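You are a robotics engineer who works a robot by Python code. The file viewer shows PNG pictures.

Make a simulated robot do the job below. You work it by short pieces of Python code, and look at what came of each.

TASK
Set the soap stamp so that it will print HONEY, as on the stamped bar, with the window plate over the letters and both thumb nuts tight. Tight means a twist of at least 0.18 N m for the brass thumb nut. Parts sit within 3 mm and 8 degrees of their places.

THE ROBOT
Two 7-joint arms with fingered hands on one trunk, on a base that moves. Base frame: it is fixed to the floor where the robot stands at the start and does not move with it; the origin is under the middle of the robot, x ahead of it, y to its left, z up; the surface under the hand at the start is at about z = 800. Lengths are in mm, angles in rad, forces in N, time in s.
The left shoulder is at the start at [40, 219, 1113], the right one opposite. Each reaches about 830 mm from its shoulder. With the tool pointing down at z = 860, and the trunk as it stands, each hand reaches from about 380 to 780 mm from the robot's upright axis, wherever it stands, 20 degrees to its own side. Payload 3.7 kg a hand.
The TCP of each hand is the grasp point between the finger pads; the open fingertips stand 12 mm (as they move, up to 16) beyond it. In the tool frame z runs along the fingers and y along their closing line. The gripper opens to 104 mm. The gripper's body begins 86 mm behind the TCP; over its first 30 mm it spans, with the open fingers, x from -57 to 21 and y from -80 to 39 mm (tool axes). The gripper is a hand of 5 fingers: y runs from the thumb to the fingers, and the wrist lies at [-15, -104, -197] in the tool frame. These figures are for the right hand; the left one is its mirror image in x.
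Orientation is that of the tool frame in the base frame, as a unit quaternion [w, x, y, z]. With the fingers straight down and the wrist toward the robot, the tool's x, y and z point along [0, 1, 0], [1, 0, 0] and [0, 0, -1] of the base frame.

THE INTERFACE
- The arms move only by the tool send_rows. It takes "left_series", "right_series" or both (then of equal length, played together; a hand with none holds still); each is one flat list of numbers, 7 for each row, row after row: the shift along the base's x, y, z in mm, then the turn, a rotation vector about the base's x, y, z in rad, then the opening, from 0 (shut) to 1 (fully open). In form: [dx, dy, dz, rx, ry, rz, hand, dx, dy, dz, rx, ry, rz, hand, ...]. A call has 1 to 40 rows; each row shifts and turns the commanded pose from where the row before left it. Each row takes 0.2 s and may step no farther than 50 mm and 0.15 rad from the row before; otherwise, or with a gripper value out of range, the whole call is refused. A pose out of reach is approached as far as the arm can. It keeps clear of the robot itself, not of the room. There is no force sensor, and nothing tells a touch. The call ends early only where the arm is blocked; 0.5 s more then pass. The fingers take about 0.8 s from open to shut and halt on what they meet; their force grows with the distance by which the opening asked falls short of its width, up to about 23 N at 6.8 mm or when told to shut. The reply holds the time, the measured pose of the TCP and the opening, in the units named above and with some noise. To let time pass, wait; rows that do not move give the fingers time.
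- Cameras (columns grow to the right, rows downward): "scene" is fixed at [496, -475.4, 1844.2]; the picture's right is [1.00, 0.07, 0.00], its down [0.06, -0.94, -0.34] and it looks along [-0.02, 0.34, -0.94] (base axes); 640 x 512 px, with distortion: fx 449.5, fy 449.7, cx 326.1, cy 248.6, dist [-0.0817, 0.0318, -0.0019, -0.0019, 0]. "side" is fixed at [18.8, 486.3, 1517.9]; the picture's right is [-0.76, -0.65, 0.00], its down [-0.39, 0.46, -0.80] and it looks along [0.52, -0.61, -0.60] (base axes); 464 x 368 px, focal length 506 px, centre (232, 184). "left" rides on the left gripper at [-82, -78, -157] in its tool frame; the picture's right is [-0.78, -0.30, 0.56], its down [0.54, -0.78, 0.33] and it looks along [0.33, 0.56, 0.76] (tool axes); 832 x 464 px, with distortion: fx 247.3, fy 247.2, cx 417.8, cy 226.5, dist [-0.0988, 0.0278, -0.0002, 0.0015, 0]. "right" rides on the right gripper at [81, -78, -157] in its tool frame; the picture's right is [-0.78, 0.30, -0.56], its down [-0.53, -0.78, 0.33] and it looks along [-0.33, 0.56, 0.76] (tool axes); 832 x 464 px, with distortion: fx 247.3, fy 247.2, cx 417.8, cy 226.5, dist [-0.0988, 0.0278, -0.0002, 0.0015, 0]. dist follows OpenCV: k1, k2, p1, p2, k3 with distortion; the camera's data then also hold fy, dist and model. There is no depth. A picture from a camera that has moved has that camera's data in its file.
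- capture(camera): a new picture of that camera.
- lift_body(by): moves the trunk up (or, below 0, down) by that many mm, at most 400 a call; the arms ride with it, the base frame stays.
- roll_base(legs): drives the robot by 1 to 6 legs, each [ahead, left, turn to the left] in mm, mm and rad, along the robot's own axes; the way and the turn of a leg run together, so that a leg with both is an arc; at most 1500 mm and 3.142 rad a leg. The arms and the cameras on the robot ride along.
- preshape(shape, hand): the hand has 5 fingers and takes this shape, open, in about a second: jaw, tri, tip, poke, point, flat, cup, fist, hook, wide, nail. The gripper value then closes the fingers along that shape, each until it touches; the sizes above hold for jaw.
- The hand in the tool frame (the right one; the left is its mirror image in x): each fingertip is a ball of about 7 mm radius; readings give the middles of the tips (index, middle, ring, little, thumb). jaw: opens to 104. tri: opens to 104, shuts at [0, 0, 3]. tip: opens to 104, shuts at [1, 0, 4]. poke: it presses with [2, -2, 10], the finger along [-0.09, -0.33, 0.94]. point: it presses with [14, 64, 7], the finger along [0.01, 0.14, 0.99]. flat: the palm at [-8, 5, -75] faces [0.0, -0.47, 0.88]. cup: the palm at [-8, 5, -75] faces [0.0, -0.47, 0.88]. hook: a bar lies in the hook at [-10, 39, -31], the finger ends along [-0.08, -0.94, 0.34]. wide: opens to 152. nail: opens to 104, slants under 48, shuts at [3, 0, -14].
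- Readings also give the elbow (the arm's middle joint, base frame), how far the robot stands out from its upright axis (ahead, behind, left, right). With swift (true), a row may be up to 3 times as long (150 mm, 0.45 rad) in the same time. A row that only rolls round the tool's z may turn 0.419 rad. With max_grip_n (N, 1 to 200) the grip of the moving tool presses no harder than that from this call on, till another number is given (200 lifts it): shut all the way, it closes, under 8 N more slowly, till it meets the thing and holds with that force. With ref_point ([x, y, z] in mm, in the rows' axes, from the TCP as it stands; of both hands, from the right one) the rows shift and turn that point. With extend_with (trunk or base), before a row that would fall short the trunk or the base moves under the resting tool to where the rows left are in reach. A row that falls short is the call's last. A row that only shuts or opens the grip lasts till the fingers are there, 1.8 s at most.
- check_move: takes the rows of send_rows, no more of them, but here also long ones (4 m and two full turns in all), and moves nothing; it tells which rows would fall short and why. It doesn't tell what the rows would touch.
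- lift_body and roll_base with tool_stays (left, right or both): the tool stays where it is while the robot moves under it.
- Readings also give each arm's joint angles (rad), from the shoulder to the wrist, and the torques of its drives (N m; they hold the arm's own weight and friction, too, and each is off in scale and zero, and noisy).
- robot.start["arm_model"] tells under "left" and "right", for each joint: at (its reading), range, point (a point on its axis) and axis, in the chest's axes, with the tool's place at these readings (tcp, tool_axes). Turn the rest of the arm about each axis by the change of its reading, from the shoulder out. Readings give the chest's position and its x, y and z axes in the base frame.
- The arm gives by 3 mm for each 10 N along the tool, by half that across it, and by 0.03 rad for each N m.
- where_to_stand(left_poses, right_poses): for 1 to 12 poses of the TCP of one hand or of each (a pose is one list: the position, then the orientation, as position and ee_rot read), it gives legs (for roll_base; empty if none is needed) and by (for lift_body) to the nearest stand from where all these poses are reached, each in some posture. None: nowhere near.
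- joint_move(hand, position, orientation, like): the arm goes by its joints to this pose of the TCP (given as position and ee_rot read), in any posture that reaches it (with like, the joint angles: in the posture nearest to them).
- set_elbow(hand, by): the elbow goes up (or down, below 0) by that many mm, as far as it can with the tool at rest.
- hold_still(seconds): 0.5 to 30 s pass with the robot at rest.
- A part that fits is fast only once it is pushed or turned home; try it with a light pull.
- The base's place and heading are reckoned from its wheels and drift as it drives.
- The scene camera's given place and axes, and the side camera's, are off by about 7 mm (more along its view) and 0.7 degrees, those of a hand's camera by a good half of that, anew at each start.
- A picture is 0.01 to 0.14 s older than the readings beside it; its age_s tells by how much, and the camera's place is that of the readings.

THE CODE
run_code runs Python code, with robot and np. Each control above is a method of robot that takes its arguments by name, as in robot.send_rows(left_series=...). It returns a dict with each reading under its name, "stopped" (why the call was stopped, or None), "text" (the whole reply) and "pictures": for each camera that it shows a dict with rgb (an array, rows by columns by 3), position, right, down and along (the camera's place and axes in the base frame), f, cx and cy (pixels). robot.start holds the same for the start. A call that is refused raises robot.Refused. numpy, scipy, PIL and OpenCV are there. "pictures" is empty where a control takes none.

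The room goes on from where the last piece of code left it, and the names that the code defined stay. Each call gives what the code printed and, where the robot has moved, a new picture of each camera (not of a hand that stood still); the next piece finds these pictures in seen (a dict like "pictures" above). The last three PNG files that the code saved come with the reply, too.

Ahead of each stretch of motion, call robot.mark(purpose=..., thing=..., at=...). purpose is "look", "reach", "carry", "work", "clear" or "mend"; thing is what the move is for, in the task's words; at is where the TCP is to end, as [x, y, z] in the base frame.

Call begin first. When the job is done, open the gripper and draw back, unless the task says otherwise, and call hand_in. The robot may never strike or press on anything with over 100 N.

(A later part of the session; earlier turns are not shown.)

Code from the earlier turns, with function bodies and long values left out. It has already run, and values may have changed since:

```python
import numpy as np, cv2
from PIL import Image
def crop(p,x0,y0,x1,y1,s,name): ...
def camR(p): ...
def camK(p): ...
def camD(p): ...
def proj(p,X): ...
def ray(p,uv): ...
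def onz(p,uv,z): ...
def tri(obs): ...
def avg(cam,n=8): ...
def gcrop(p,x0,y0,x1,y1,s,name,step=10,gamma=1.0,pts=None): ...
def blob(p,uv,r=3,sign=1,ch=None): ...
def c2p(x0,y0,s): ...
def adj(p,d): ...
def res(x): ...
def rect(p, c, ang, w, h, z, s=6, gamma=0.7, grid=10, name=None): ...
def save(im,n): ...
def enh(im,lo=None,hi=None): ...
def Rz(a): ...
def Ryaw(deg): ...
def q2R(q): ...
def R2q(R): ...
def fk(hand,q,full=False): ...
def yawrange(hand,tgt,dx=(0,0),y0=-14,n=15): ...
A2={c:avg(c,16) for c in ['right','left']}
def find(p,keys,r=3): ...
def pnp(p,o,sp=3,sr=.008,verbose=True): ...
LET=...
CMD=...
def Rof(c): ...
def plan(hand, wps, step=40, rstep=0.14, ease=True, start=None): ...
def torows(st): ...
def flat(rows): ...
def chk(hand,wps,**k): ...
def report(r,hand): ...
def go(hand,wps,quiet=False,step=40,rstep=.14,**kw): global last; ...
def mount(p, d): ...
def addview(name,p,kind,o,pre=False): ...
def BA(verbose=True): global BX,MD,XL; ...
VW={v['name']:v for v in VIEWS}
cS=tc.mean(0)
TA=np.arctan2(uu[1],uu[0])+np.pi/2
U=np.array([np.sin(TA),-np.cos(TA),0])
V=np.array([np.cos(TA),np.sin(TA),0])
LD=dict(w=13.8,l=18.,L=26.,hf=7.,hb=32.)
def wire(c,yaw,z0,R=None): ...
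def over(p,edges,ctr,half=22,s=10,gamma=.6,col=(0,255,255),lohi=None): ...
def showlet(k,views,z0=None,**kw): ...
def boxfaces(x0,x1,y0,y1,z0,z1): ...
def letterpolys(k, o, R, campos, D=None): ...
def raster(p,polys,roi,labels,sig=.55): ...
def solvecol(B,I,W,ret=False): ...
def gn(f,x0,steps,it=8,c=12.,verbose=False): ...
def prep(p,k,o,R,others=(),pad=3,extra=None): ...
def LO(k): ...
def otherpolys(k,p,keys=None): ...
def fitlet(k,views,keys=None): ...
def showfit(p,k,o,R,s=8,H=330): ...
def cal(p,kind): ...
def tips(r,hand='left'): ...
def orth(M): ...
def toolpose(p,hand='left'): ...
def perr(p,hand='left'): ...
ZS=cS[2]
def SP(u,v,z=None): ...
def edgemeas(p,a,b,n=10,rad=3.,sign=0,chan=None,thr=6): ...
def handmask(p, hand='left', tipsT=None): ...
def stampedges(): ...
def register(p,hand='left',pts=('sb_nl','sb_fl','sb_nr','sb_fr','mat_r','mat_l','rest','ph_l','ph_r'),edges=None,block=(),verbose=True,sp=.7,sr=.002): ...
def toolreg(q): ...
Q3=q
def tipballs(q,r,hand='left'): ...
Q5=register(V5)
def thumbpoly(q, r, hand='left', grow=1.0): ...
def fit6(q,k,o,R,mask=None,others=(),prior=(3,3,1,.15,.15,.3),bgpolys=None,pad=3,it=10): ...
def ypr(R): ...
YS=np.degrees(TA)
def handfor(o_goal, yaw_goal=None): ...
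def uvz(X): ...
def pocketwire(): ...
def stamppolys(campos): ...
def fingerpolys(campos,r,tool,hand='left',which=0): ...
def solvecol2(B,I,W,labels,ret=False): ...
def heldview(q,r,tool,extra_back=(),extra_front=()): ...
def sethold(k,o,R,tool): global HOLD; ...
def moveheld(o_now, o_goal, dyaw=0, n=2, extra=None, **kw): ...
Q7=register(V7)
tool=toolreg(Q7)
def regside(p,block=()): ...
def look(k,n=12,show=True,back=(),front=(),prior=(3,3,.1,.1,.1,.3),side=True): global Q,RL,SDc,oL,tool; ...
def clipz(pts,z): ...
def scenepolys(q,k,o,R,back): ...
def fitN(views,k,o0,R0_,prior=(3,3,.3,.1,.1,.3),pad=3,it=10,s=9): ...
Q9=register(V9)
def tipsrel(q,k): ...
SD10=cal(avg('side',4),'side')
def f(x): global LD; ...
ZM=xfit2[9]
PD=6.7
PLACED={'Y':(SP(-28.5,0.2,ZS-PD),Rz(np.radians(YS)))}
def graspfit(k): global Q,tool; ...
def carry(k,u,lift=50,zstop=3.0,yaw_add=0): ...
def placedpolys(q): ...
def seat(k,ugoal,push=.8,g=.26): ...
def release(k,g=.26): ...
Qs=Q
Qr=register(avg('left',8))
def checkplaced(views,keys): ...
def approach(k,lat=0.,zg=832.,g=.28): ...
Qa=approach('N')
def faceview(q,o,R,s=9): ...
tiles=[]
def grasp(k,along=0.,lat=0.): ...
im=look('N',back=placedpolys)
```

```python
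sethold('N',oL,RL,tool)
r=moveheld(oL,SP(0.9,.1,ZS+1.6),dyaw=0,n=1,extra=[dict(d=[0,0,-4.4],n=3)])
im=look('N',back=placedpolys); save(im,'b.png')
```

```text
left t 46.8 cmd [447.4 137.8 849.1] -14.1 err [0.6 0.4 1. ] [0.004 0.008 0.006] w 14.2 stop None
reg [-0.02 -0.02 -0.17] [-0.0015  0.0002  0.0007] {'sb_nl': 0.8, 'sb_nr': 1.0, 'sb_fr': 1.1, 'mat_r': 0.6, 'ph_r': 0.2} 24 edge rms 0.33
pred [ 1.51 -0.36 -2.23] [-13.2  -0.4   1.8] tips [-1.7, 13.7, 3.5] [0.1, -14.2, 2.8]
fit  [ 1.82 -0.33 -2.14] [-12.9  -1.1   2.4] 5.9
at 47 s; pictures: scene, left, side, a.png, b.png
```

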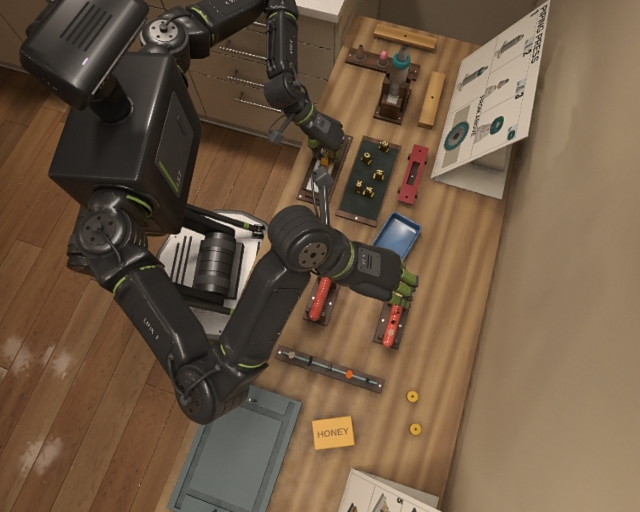

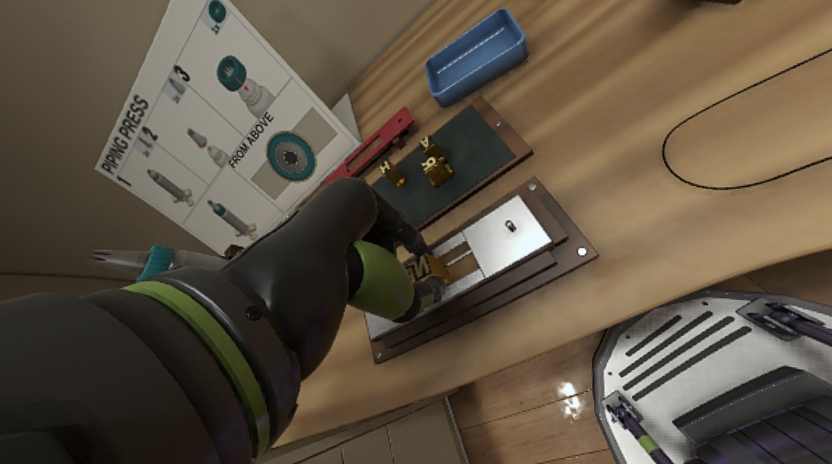

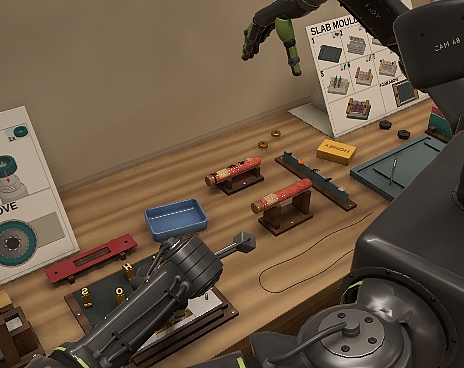

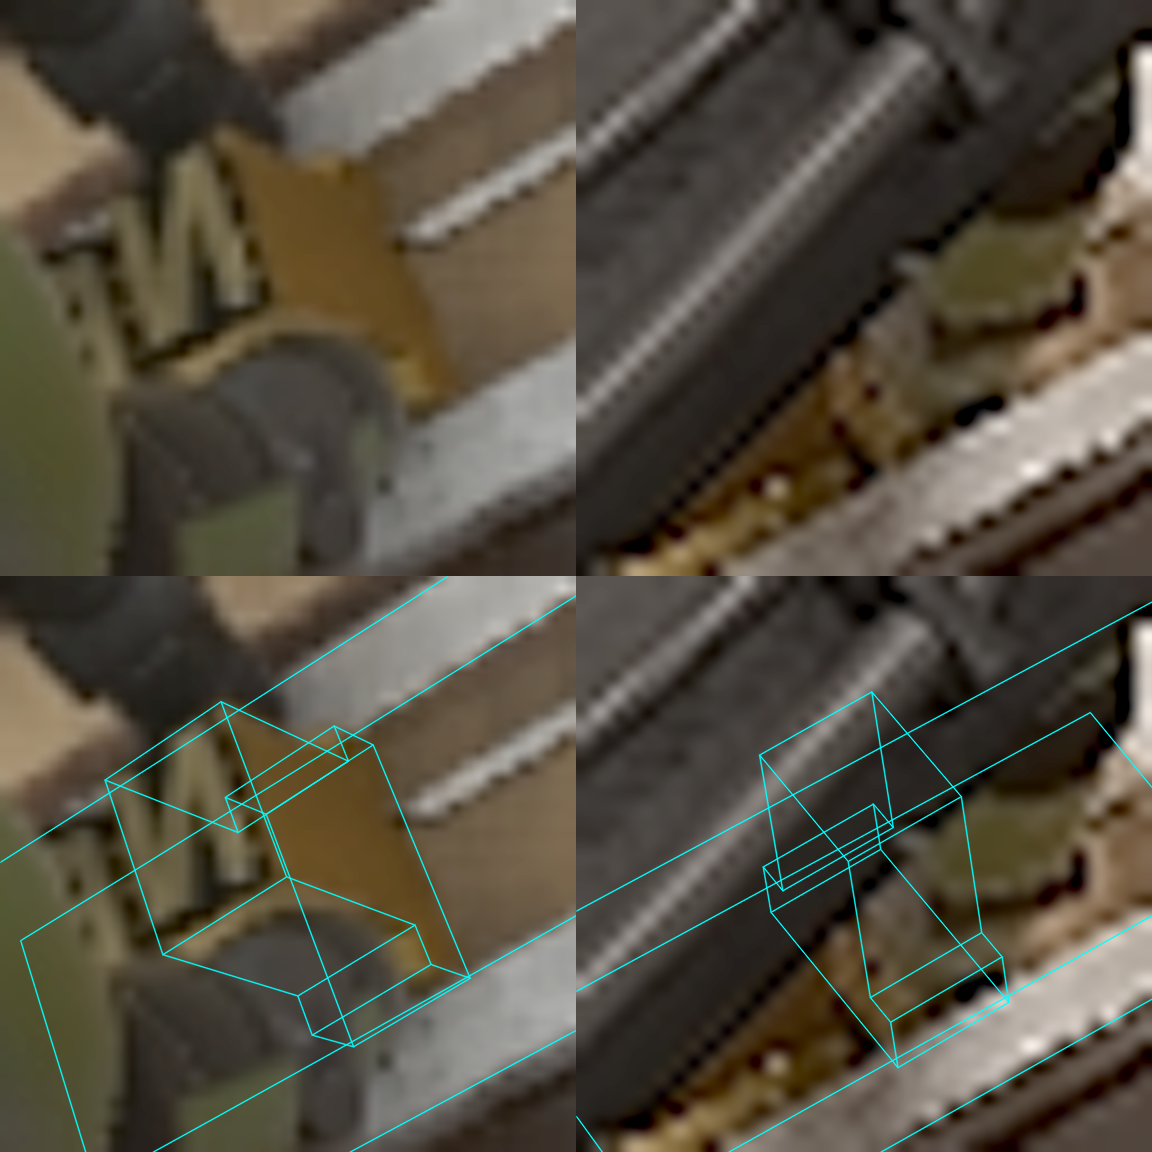

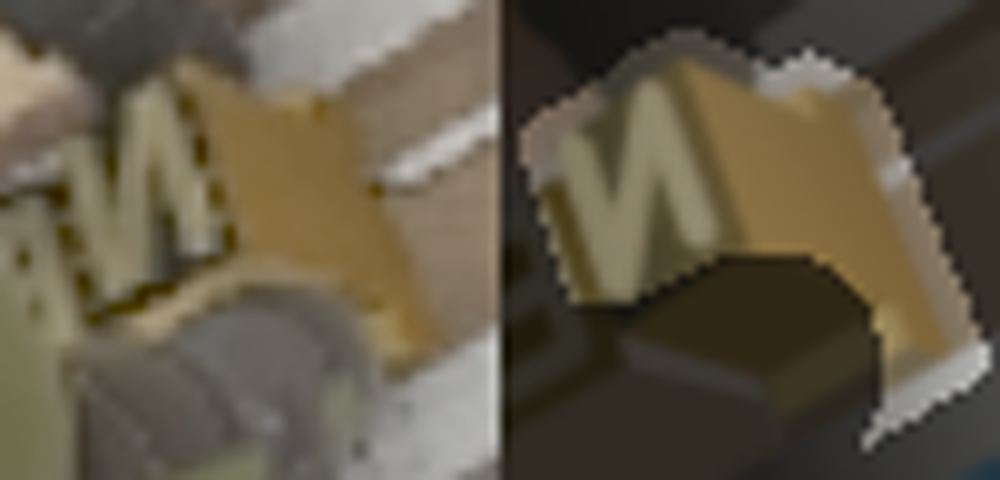

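```python
im=seat('N',-1.4)
assert uvz(oL)[2]<-5.5 and abs(ypr(RL)[1])<5 and abs(ypr(RL)[2])<5
release('N'); PLACED['N']=(SP(-1.4,0.1,ZS-PD),Rz(np.radians(YS))); LET.pop('N')
Qr=register(avg('left',8))
save(checkplaced([Qr],'EN'),'b.png')
Qa=approach('O')
```

```text
left t 48.0 cmd [448.6 141.7 844.3] -14.1 err [-1.5 -0.1  1.5] [0.002 0.007 0.006] w 14.1 stop None
reg [-0.   -0.07  0.67] [-0.0014  0.0012 -0.0019] {'sb_nl': 0.6, 'sb_nr': 1.0, 'sb_fr': 0.8, 'mat_r': 0.6, 'ph_r': 0.1} 25 edge rms 0.36
pred [-1.87 -0.16 -6.76] [-13.2  -0.4   1.8] tips [-1.7, 13.7, 3.5] [0.1, -14.2, 2.8]
fit  [-1.96  0.8  -6.65] [-14.    0.1   0.1] 5.3
left t 50.2 cmd [452.6 141.7 880.3] -14.1 err [-1.6  1.4  1.3] [0.004 0.008 0.006] w 28.1 stop None
reg [-0.02 -0.45  0.13] [-0.0007 -0.0001 -0.0004] {'sb_nl': 0.9, 'sb_nr': 0.9, 'sb_fr': 0.8, 'mat_r': 0.4, 'ph_r': 0.2} 27 edge rms 0.29
E [-16.15   1.22  -6.78] [-12.9   2.3  -2.2] 6.5
N [-1.61 -0.14 -6.68] [-12.6   0.6   0.3] 8.0
left t 51.8 cmd [552.7 162.2 850. ] -31.9 err [-0.7  1.   1.4] [0.002 0.001 0.001] w 28.6 stop None
reg [ 0.17  0.21 -0.57] [-0.0011  0.0013 -0.0025] {'sb_fl': 1.8, 'sb_nr': 1.5, 'sb_fr': 0.8, 'mat_r': 0.5, 'ph_r': 0.1} 48 edge rms 0.29
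seen off [ 0.07 -0.14  0.03] [-31.1  -0.   -0.1] -31.9
tips rel. to O [[20.4, -0.96, 845.65], [-22.39, -0.6, 848.09]]
at 52 s; pictures: scene, left, side, b.png, a.png
```

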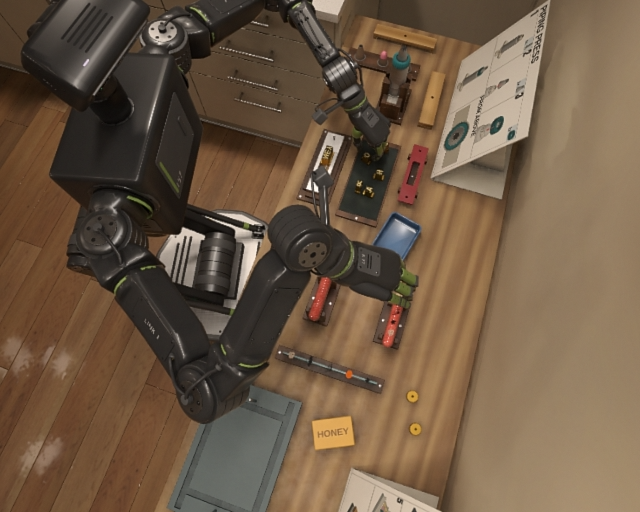

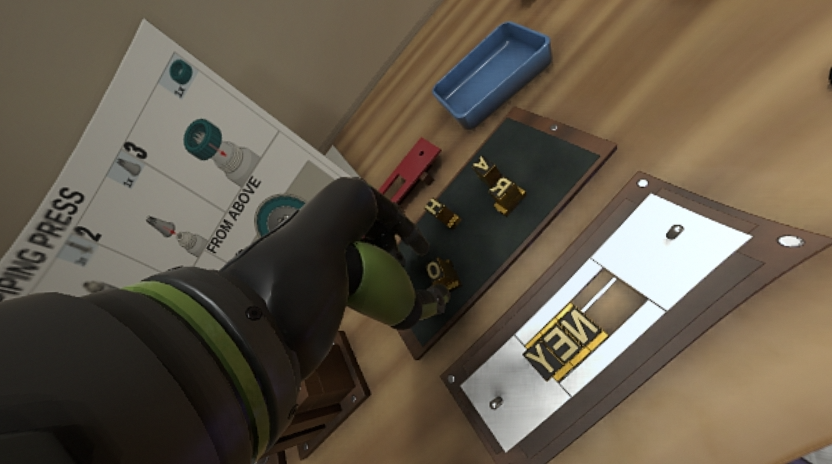

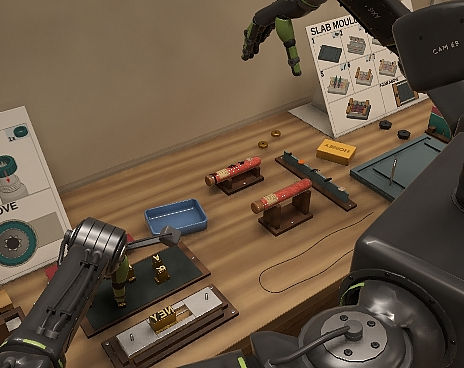

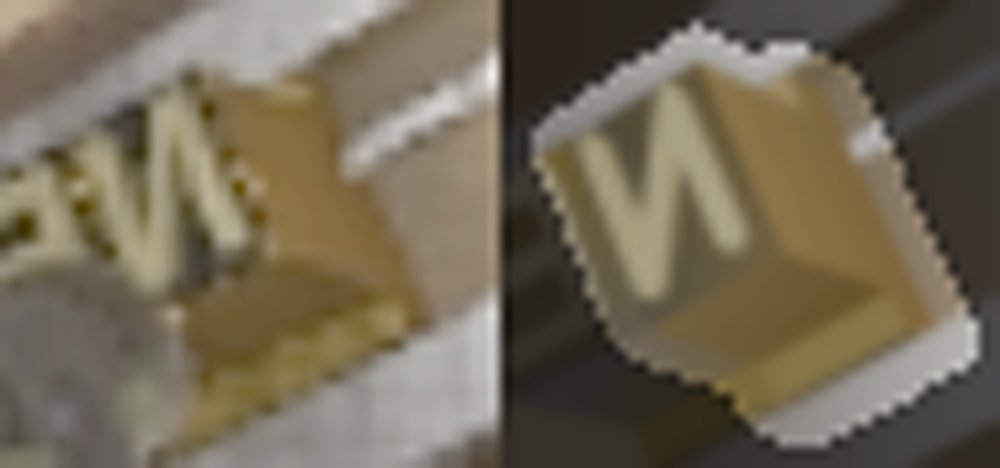

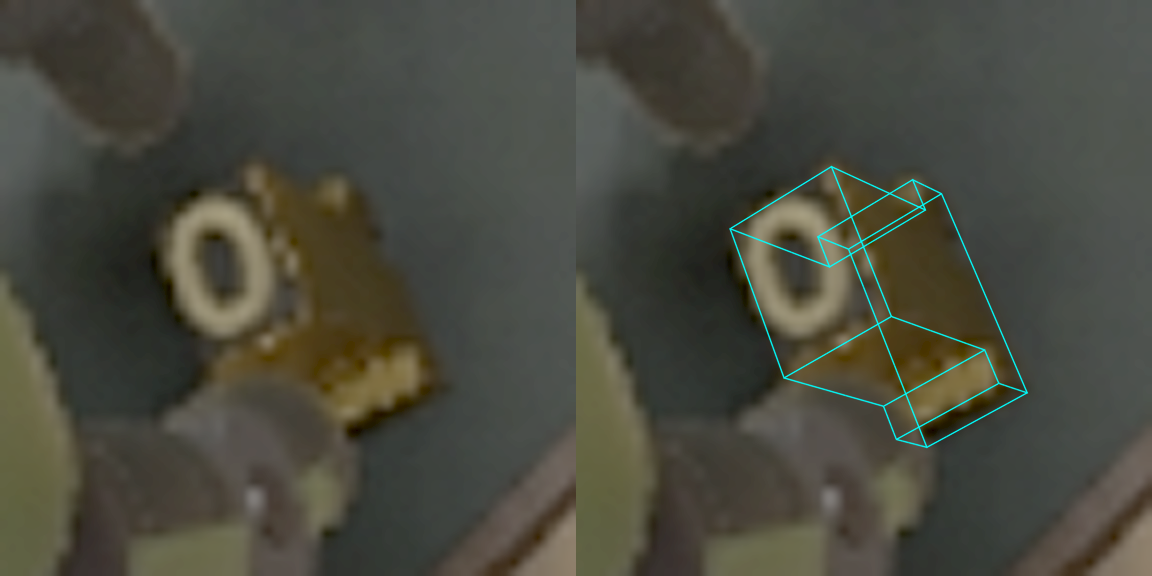

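```python
top3=rect(Qa,cS,TA,100,44,ZS+.3,12,gamma=1.,grid=5); Qnad=Qa
grasp('O',.5,.9)
r=carry('O',14.3)
im=look('O',back=placedpolys); save(im,'b.png'); save(top3,'c.png')
```

```text
left t 52.7 cmd [553.6 162.7 832. ] -31.9 err [ 0.9  1.9 -0.7] [0.    0.    0.001] w 28.6 stop None
left t 54.2 cmd [553.6 162.7 832. ] -31.9 err [ 0.7  1.9 -0.9] [0.    0.    0.001] w 14.1 stop None
[-1.5, 12.1, 4.4] [0.0, -16.3, 2.8]
reg [ 1.37 -0.43  0.57] [ 0.0001  0.0016 -0.0007] {'sb_fl': 1.8, 'sb_fr': 0.9, 'mat_r': 0.5, 'ph_r': 0.0} 46 edge rms 0.31
moved [-1.33  0.93  0.11] [-32.    0.6  -0.1] -31.899786242935484 6.3 in tool [-0.5  -1.55 24.26]
left t 56.6 cmd [445.  125.9 854.4] -13.5 err [-0.2  0.2 -0.3] [-0.001  0.002 -0.003] w 14.0 stop None
reg [-0.23 -0.77  1.24] [-0.0006  0.0002 -0.0007] {'sb_nl': 0.9, 'sb_nr': 0.8, 'sb_fr': 1.0, 'mat_r': 0.4, 'ph_r': 0.2} 23 edge rms 0.3
pred [15.16 -0.88  3.38] [-13.8   0.6   0.3] tips [-1.5, 12.1, 4.4] [0.0, -16.3, 2.8]
fit  [15.11 -0.98  3.37] [-16.2   1.    0.5] 6.1
at 57 s; pictures: scene, left, side, a.png, b.png, c.png
```

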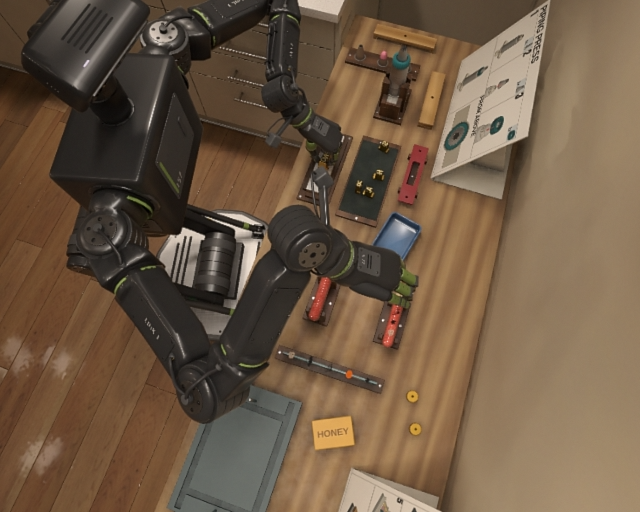

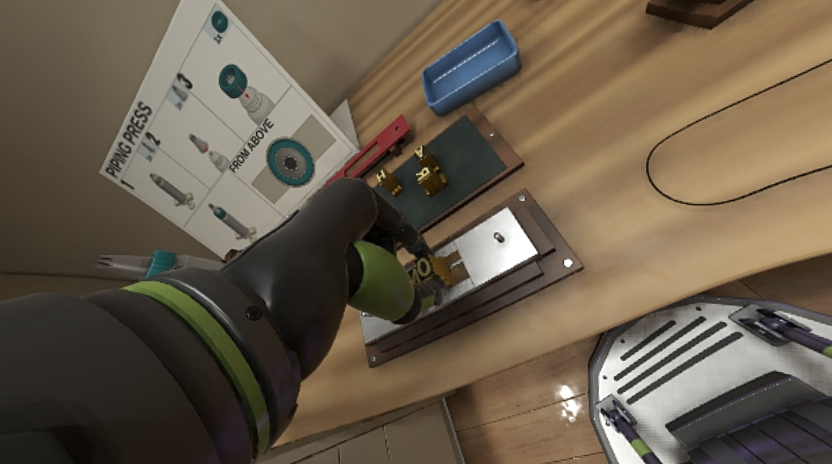

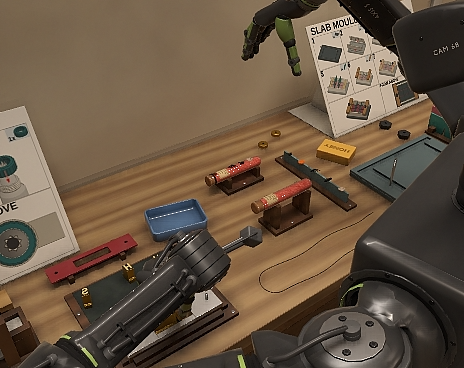

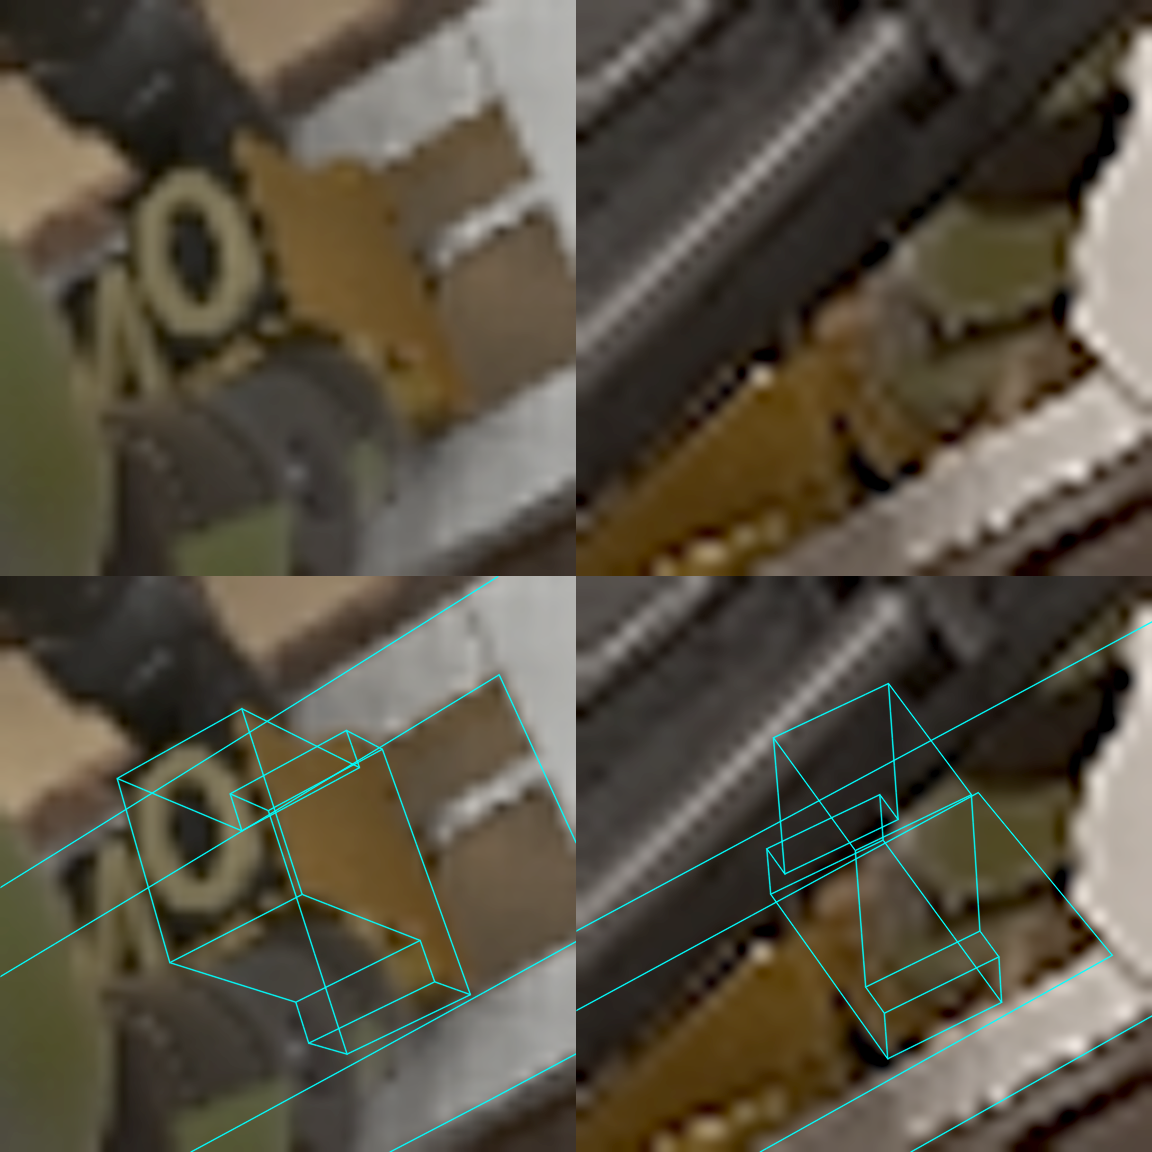

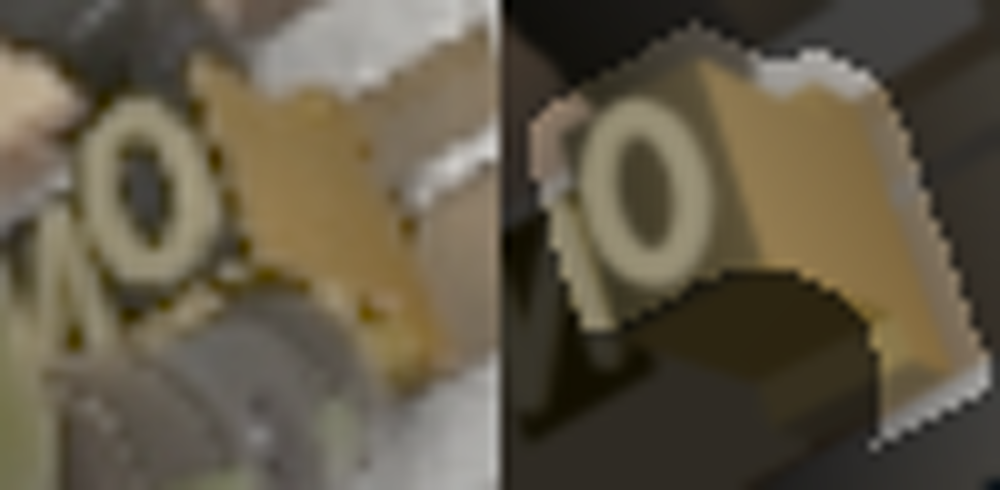

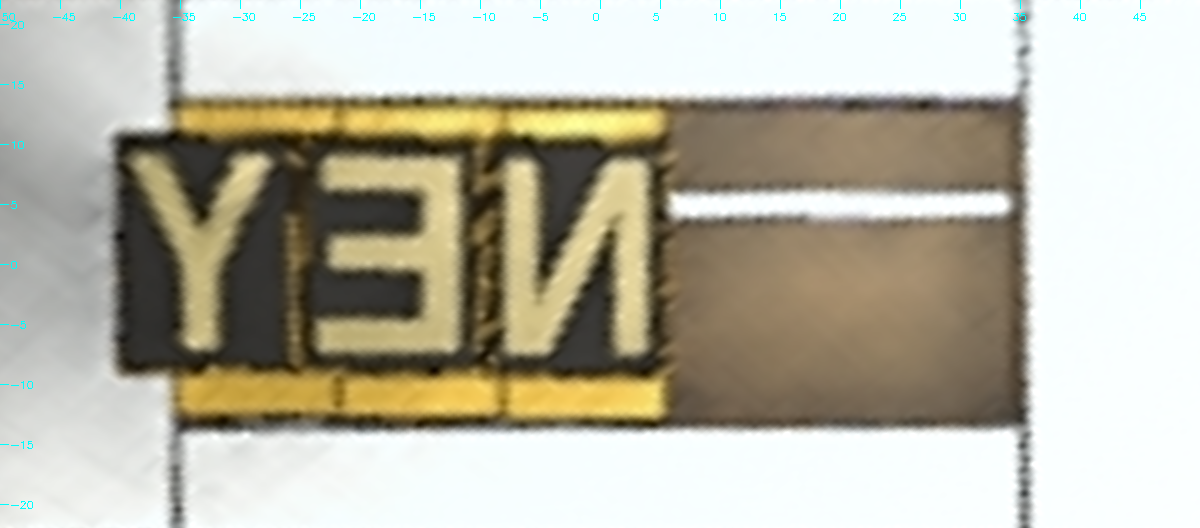

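```python
PLACED['Y']=(SP(-28.6,.1,ZS-PD),Rz(np.radians(YS))); PLACED['E']=(SP(-14.9,.1,ZS-PD),Rz(np.radians(YS))); PLACED['N']=(SP(-1.2,.1,ZS-PD),Rz(np.radians(YS)))
sethold('O',oL,RL,tool)
r=moveheld(oL,SP(14.4,.15,ZS+1.6),dyaw=2.,n=2,extra=[dict(d=[0,0,-4.4],n=3)])
im=look('O',back=placedpolys); save(im,'b.png')
```

```text
left t 58.0 cmd [446.3 126.4 848.2] -11.5 err [-1.   0.3  0.8] [ 0.001  0.006 -0.002] w 13.2 stop None
reg [ 0.13 -0.31  0.07] [-0.0018  0.0013  0.0003] {'sb_nl': 0.6, 'sb_nr': 0.7, 'sb_fr': 0.8, 'mat_r': 0.3, 'ph_r': 0.1} 22 edge rms 0.33
pred [14.37 -0.39 -2.69] [-14.1   0.9   0.7] tips [-1.5, 12.1, 4.4] [-1.5, -16.3, 3.3]
fit  [14.23 -0.36 -2.78] [-11.    1.4   1.4] 6.0
at 58 s; pictures: scene, left, side, a.png, b.png
```

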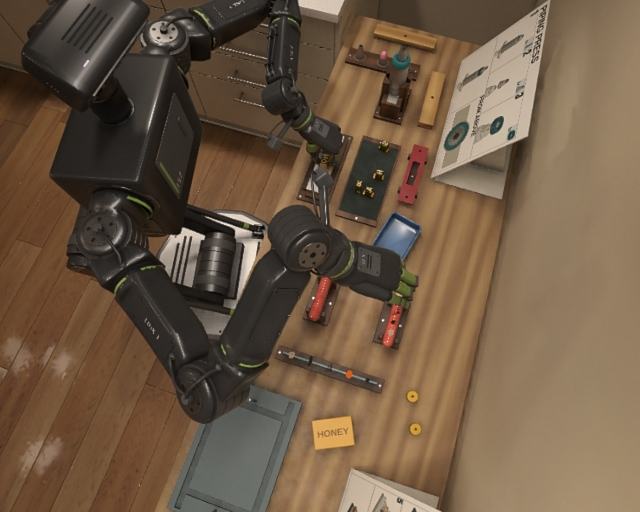

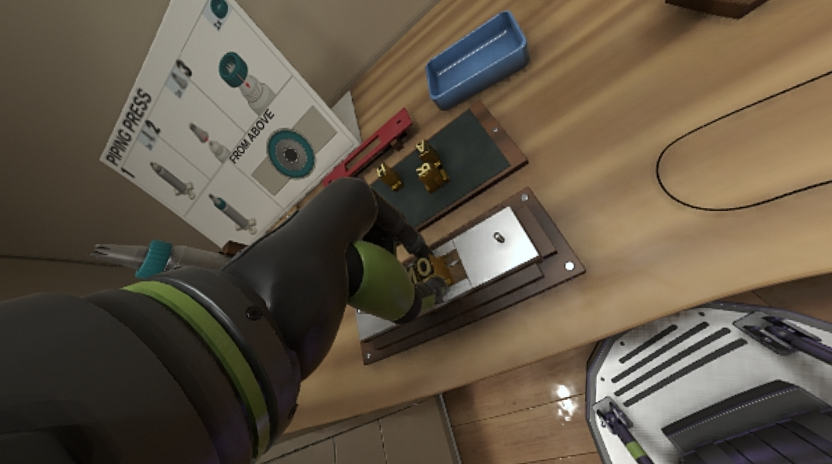

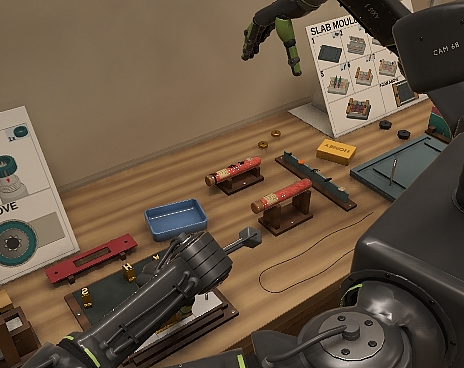

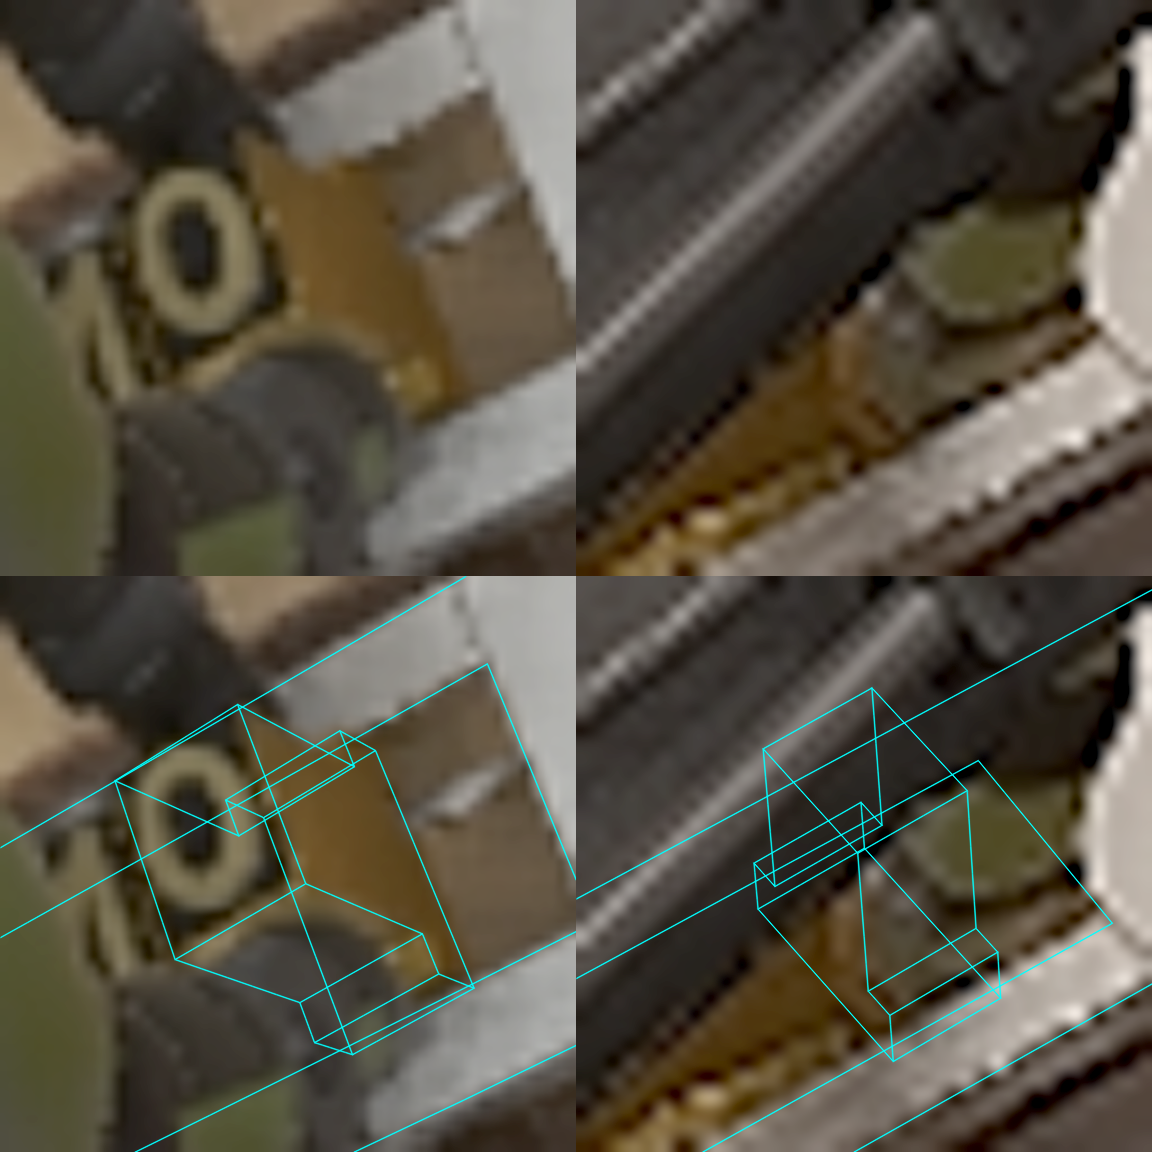

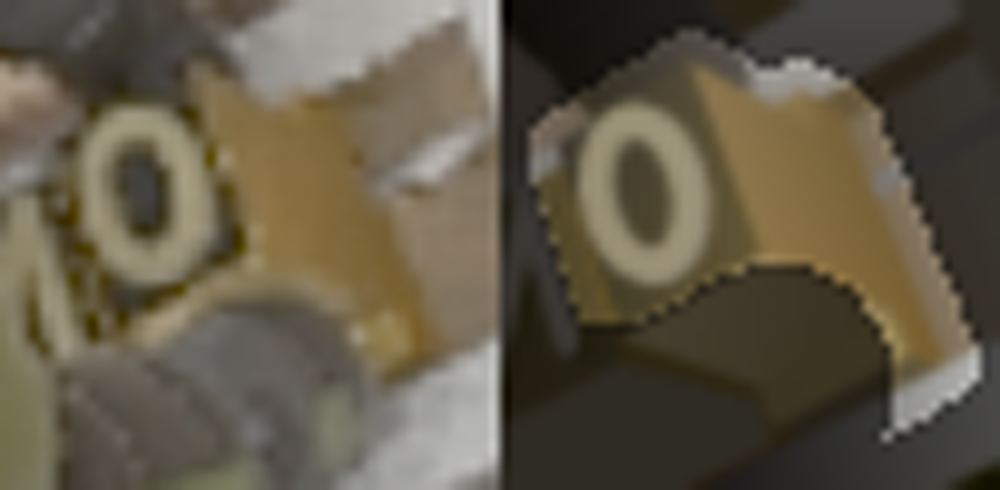

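```python
u,v,z=uvz(oL)
r=go('left',[dict(d=(12.5-u)*.5*U-v*.7*V+[0,0,-PD-z+.6],yaw=CMD['left']['yaw']-1.8,n=2),dict(d=((12.5-u)*.5-1.0)*U+[0,0,-.9],n=2)])
im=look('O',back=placedpolys,show=False)
assert uvz(oL)[2]<-5.5 and abs(ypr(RL)[1])<5 and abs(ypr(RL)[2])<5
release('O'); PLACED['O']=(SP(12.5,0.1,ZS-PD),Rz(np.radians(YS))); LET.pop('O')
Qr=register(avg('left',8))
save(checkplaced([Qr],'O'),'b.png')
print(fitlet('H',[Qr]))
Qa=approach('H')
print(last['left_joint angles'])
save(checkplaced([Qr,Qa],'O'),'b.png')
```

```text
left t 58.9 cmd [447.2 129.  844. ] -13.3 err [-1.1 -0.4  2.5] [ 0.003 -0.    -0.002] w 13.2 stop None
reg [-0.08 -0.25  0.39] [-0.0016  0.0004 -0.0015] {'sb_nl': 0.8, 'sb_nr': 1.0, 'sb_fr': 0.7, 'mat_r': 0.5, 'ph_r': 0.3} 22 edge rms 0.37
pred [11.97  0.26 -5.94] [-16.    1.1   0.4] tips [-1.5, 12.1, 4.4] [-1.5, -16.3, 3.3]
fit  [11.85  0.29 -6.04] [-12.1   1.    1. ] 6.2
left t 61.1 cmd [451.2 129.  880. ] -13.3 err [-0.9  1.6 -0.6] [ 0.003 -0.     0.001] w 28.9 stop None
reg [ 0.13 -0.31  0.44] [-0.0005 -0.0002 -0.0016] {'sb_nl': 1.0, 'sb_nr': 0.9, 'sb_fr': 0.8, 'mat_r': 0.7, 'rest': 2.7, 'ph_r': 0.4} 31 edge rms 0.28
O [11.85  0.38 -6.73] [-13.9   2.    0.2] 8.2
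H [ 586.54  114.6  -188.71] 12.9
(array([586.53922467, 114.59575806,   0.        ]), np.float64(-188.70795789936122))
left t 67.4 cmd [586.  114.8 850. ] -188.5 err [-1.7  1.3 -0.1] [-0.    -0.003  0.   ] w 30.1 stop None
reg [0.78 0.66 0.05] [ 0.0006 -0.0005 -0.0012] {'sb_nl': 0.0, 'sb_fl': 0.4, 'mat_l': 0.5, 'rest': 0.6, 'ph_l': 0.5, 'ph_r': 0.3} 24 edge rms 0.43
seen off [0.45 0.14 0.18] [171.6   0.2  -0.7] -188.5
tips rel. to H [[23.41, -1.04, 846.08], [-20.89, -1.49, 846.78]]
[1.524, 0.016, -1.826, 0.51, 1.993, -2.009, -2.775]
O [12.17  0.14 -6.53] [-13.7   1.2   0.5] 7.5
at 67 s; pictures: scene, left, side, a.png, b.png
```

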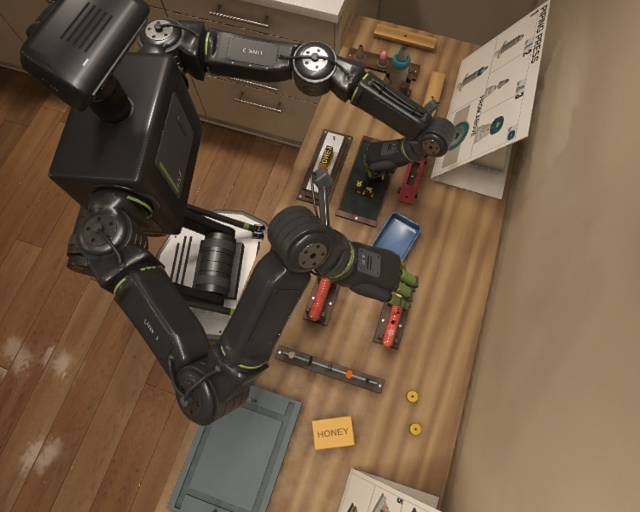

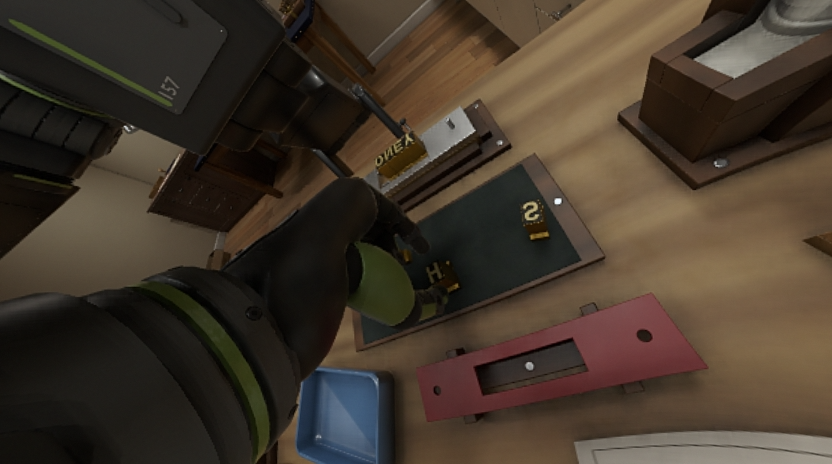

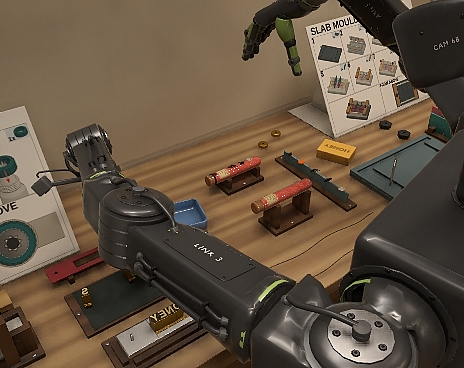

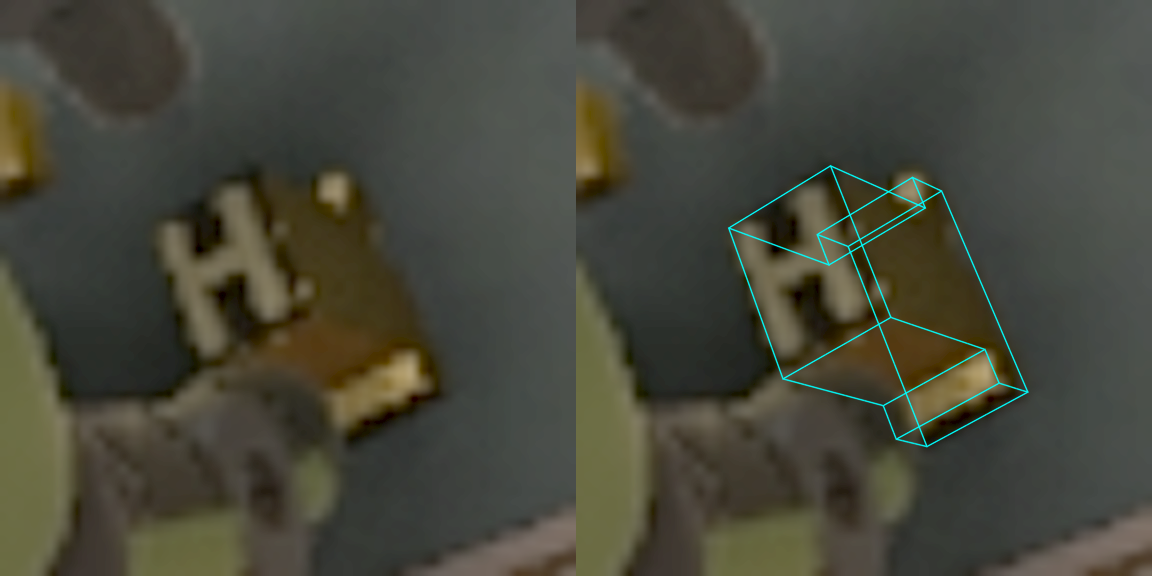

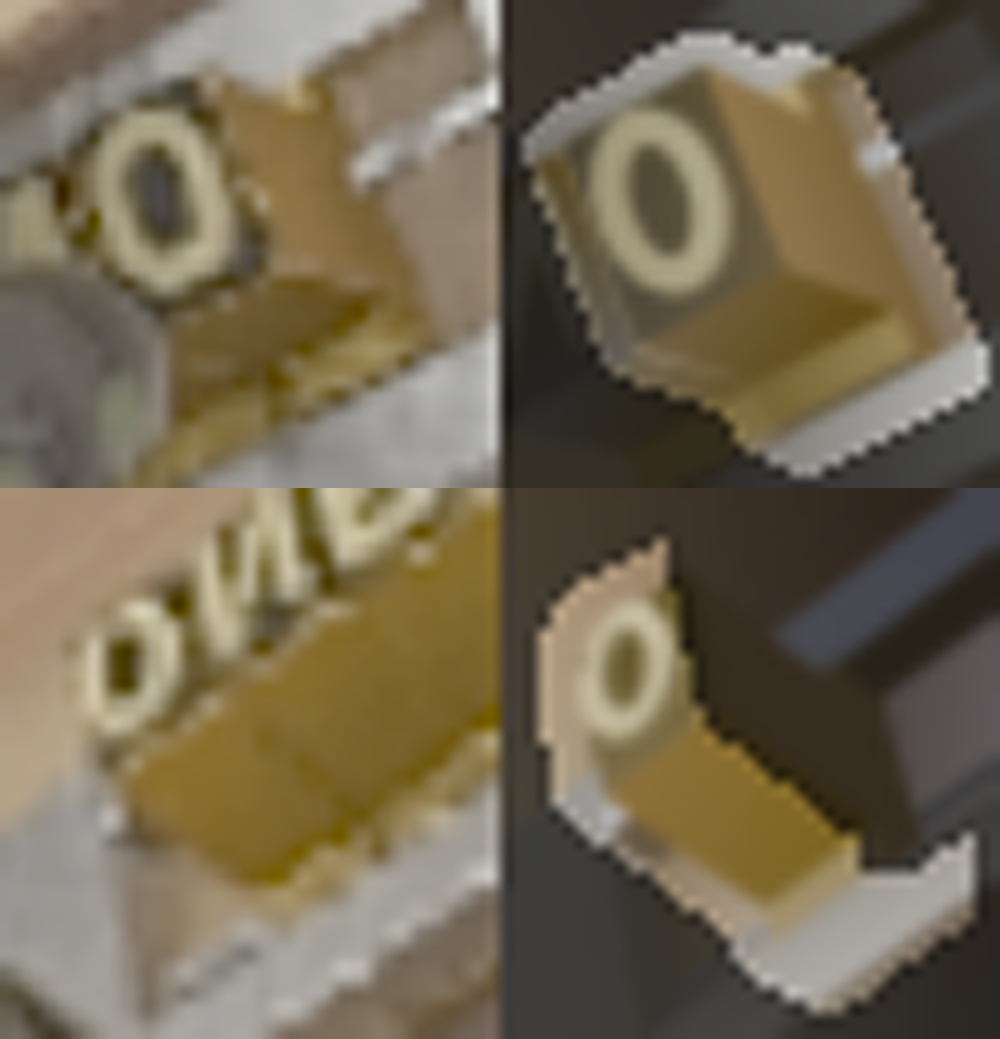

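```python
grasp('H',-1.7,1.1)
r=carry('H',28.3)
im=look('H',back=placedpolys); save(im,'b.png')
```

```text
left t 68.4 cmd [587.5 113.5 832. ] -188.5 err [-1.2  1.3  0.3] [-0.    -0.003  0.   ] w 30.1 stop None
left t 69.9 cmd [587.5 113.5 832. ] -188.5 err [-1.   1.4  0.2] [-0.    -0.003  0.   ] w 13.6 stop None
[-1.8, 11.8, 4.7] [-0.3, -15.9, 2.5]
reg [-0.11  1.03 -0.02] [ 0.      0.0003 -0.0009] {'sb_nl': 0.4, 'sb_fl': 0.1, 'mat_l': 0.7, 'rest': 0.5, 'ph_l': 0.4, 'ph_r': 0.5} 23 edge rms 0.48
moved [ 2.29 -0.07  0.05] [170.6  -0.6  -0.7] -188.5357094543594 6.3 in tool [-0.1  -1.25 23.7 ]
left t 76.5 cmd [441.3 112.  853.8] -13.1 err [0.2 0.5 0.1] [-0.002  0.003 -0.002] w 13.2 stop None
reg [-0.41 -0.    0.22] [-0.0029 -0.0006 -0.0023] {'sb_nl': 0.5, 'sb_nr': 0.9, 'sb_fr': 0.8, 'mat_r': 0.7, 'ph_r': 0.3} 21 edge rms 0.38
pred [29.11 -1.11  3.64] [-14.3   0.6   0.7] tips [-1.8, 11.8, 4.7] [-0.3, -15.9, 2.5]
fit  [29.74 -2.05  3.66] [-12.6  -0.4   2.3] 5.9
at 77 s; pictures: scene, left, side, c.png, a.png, b.png
```

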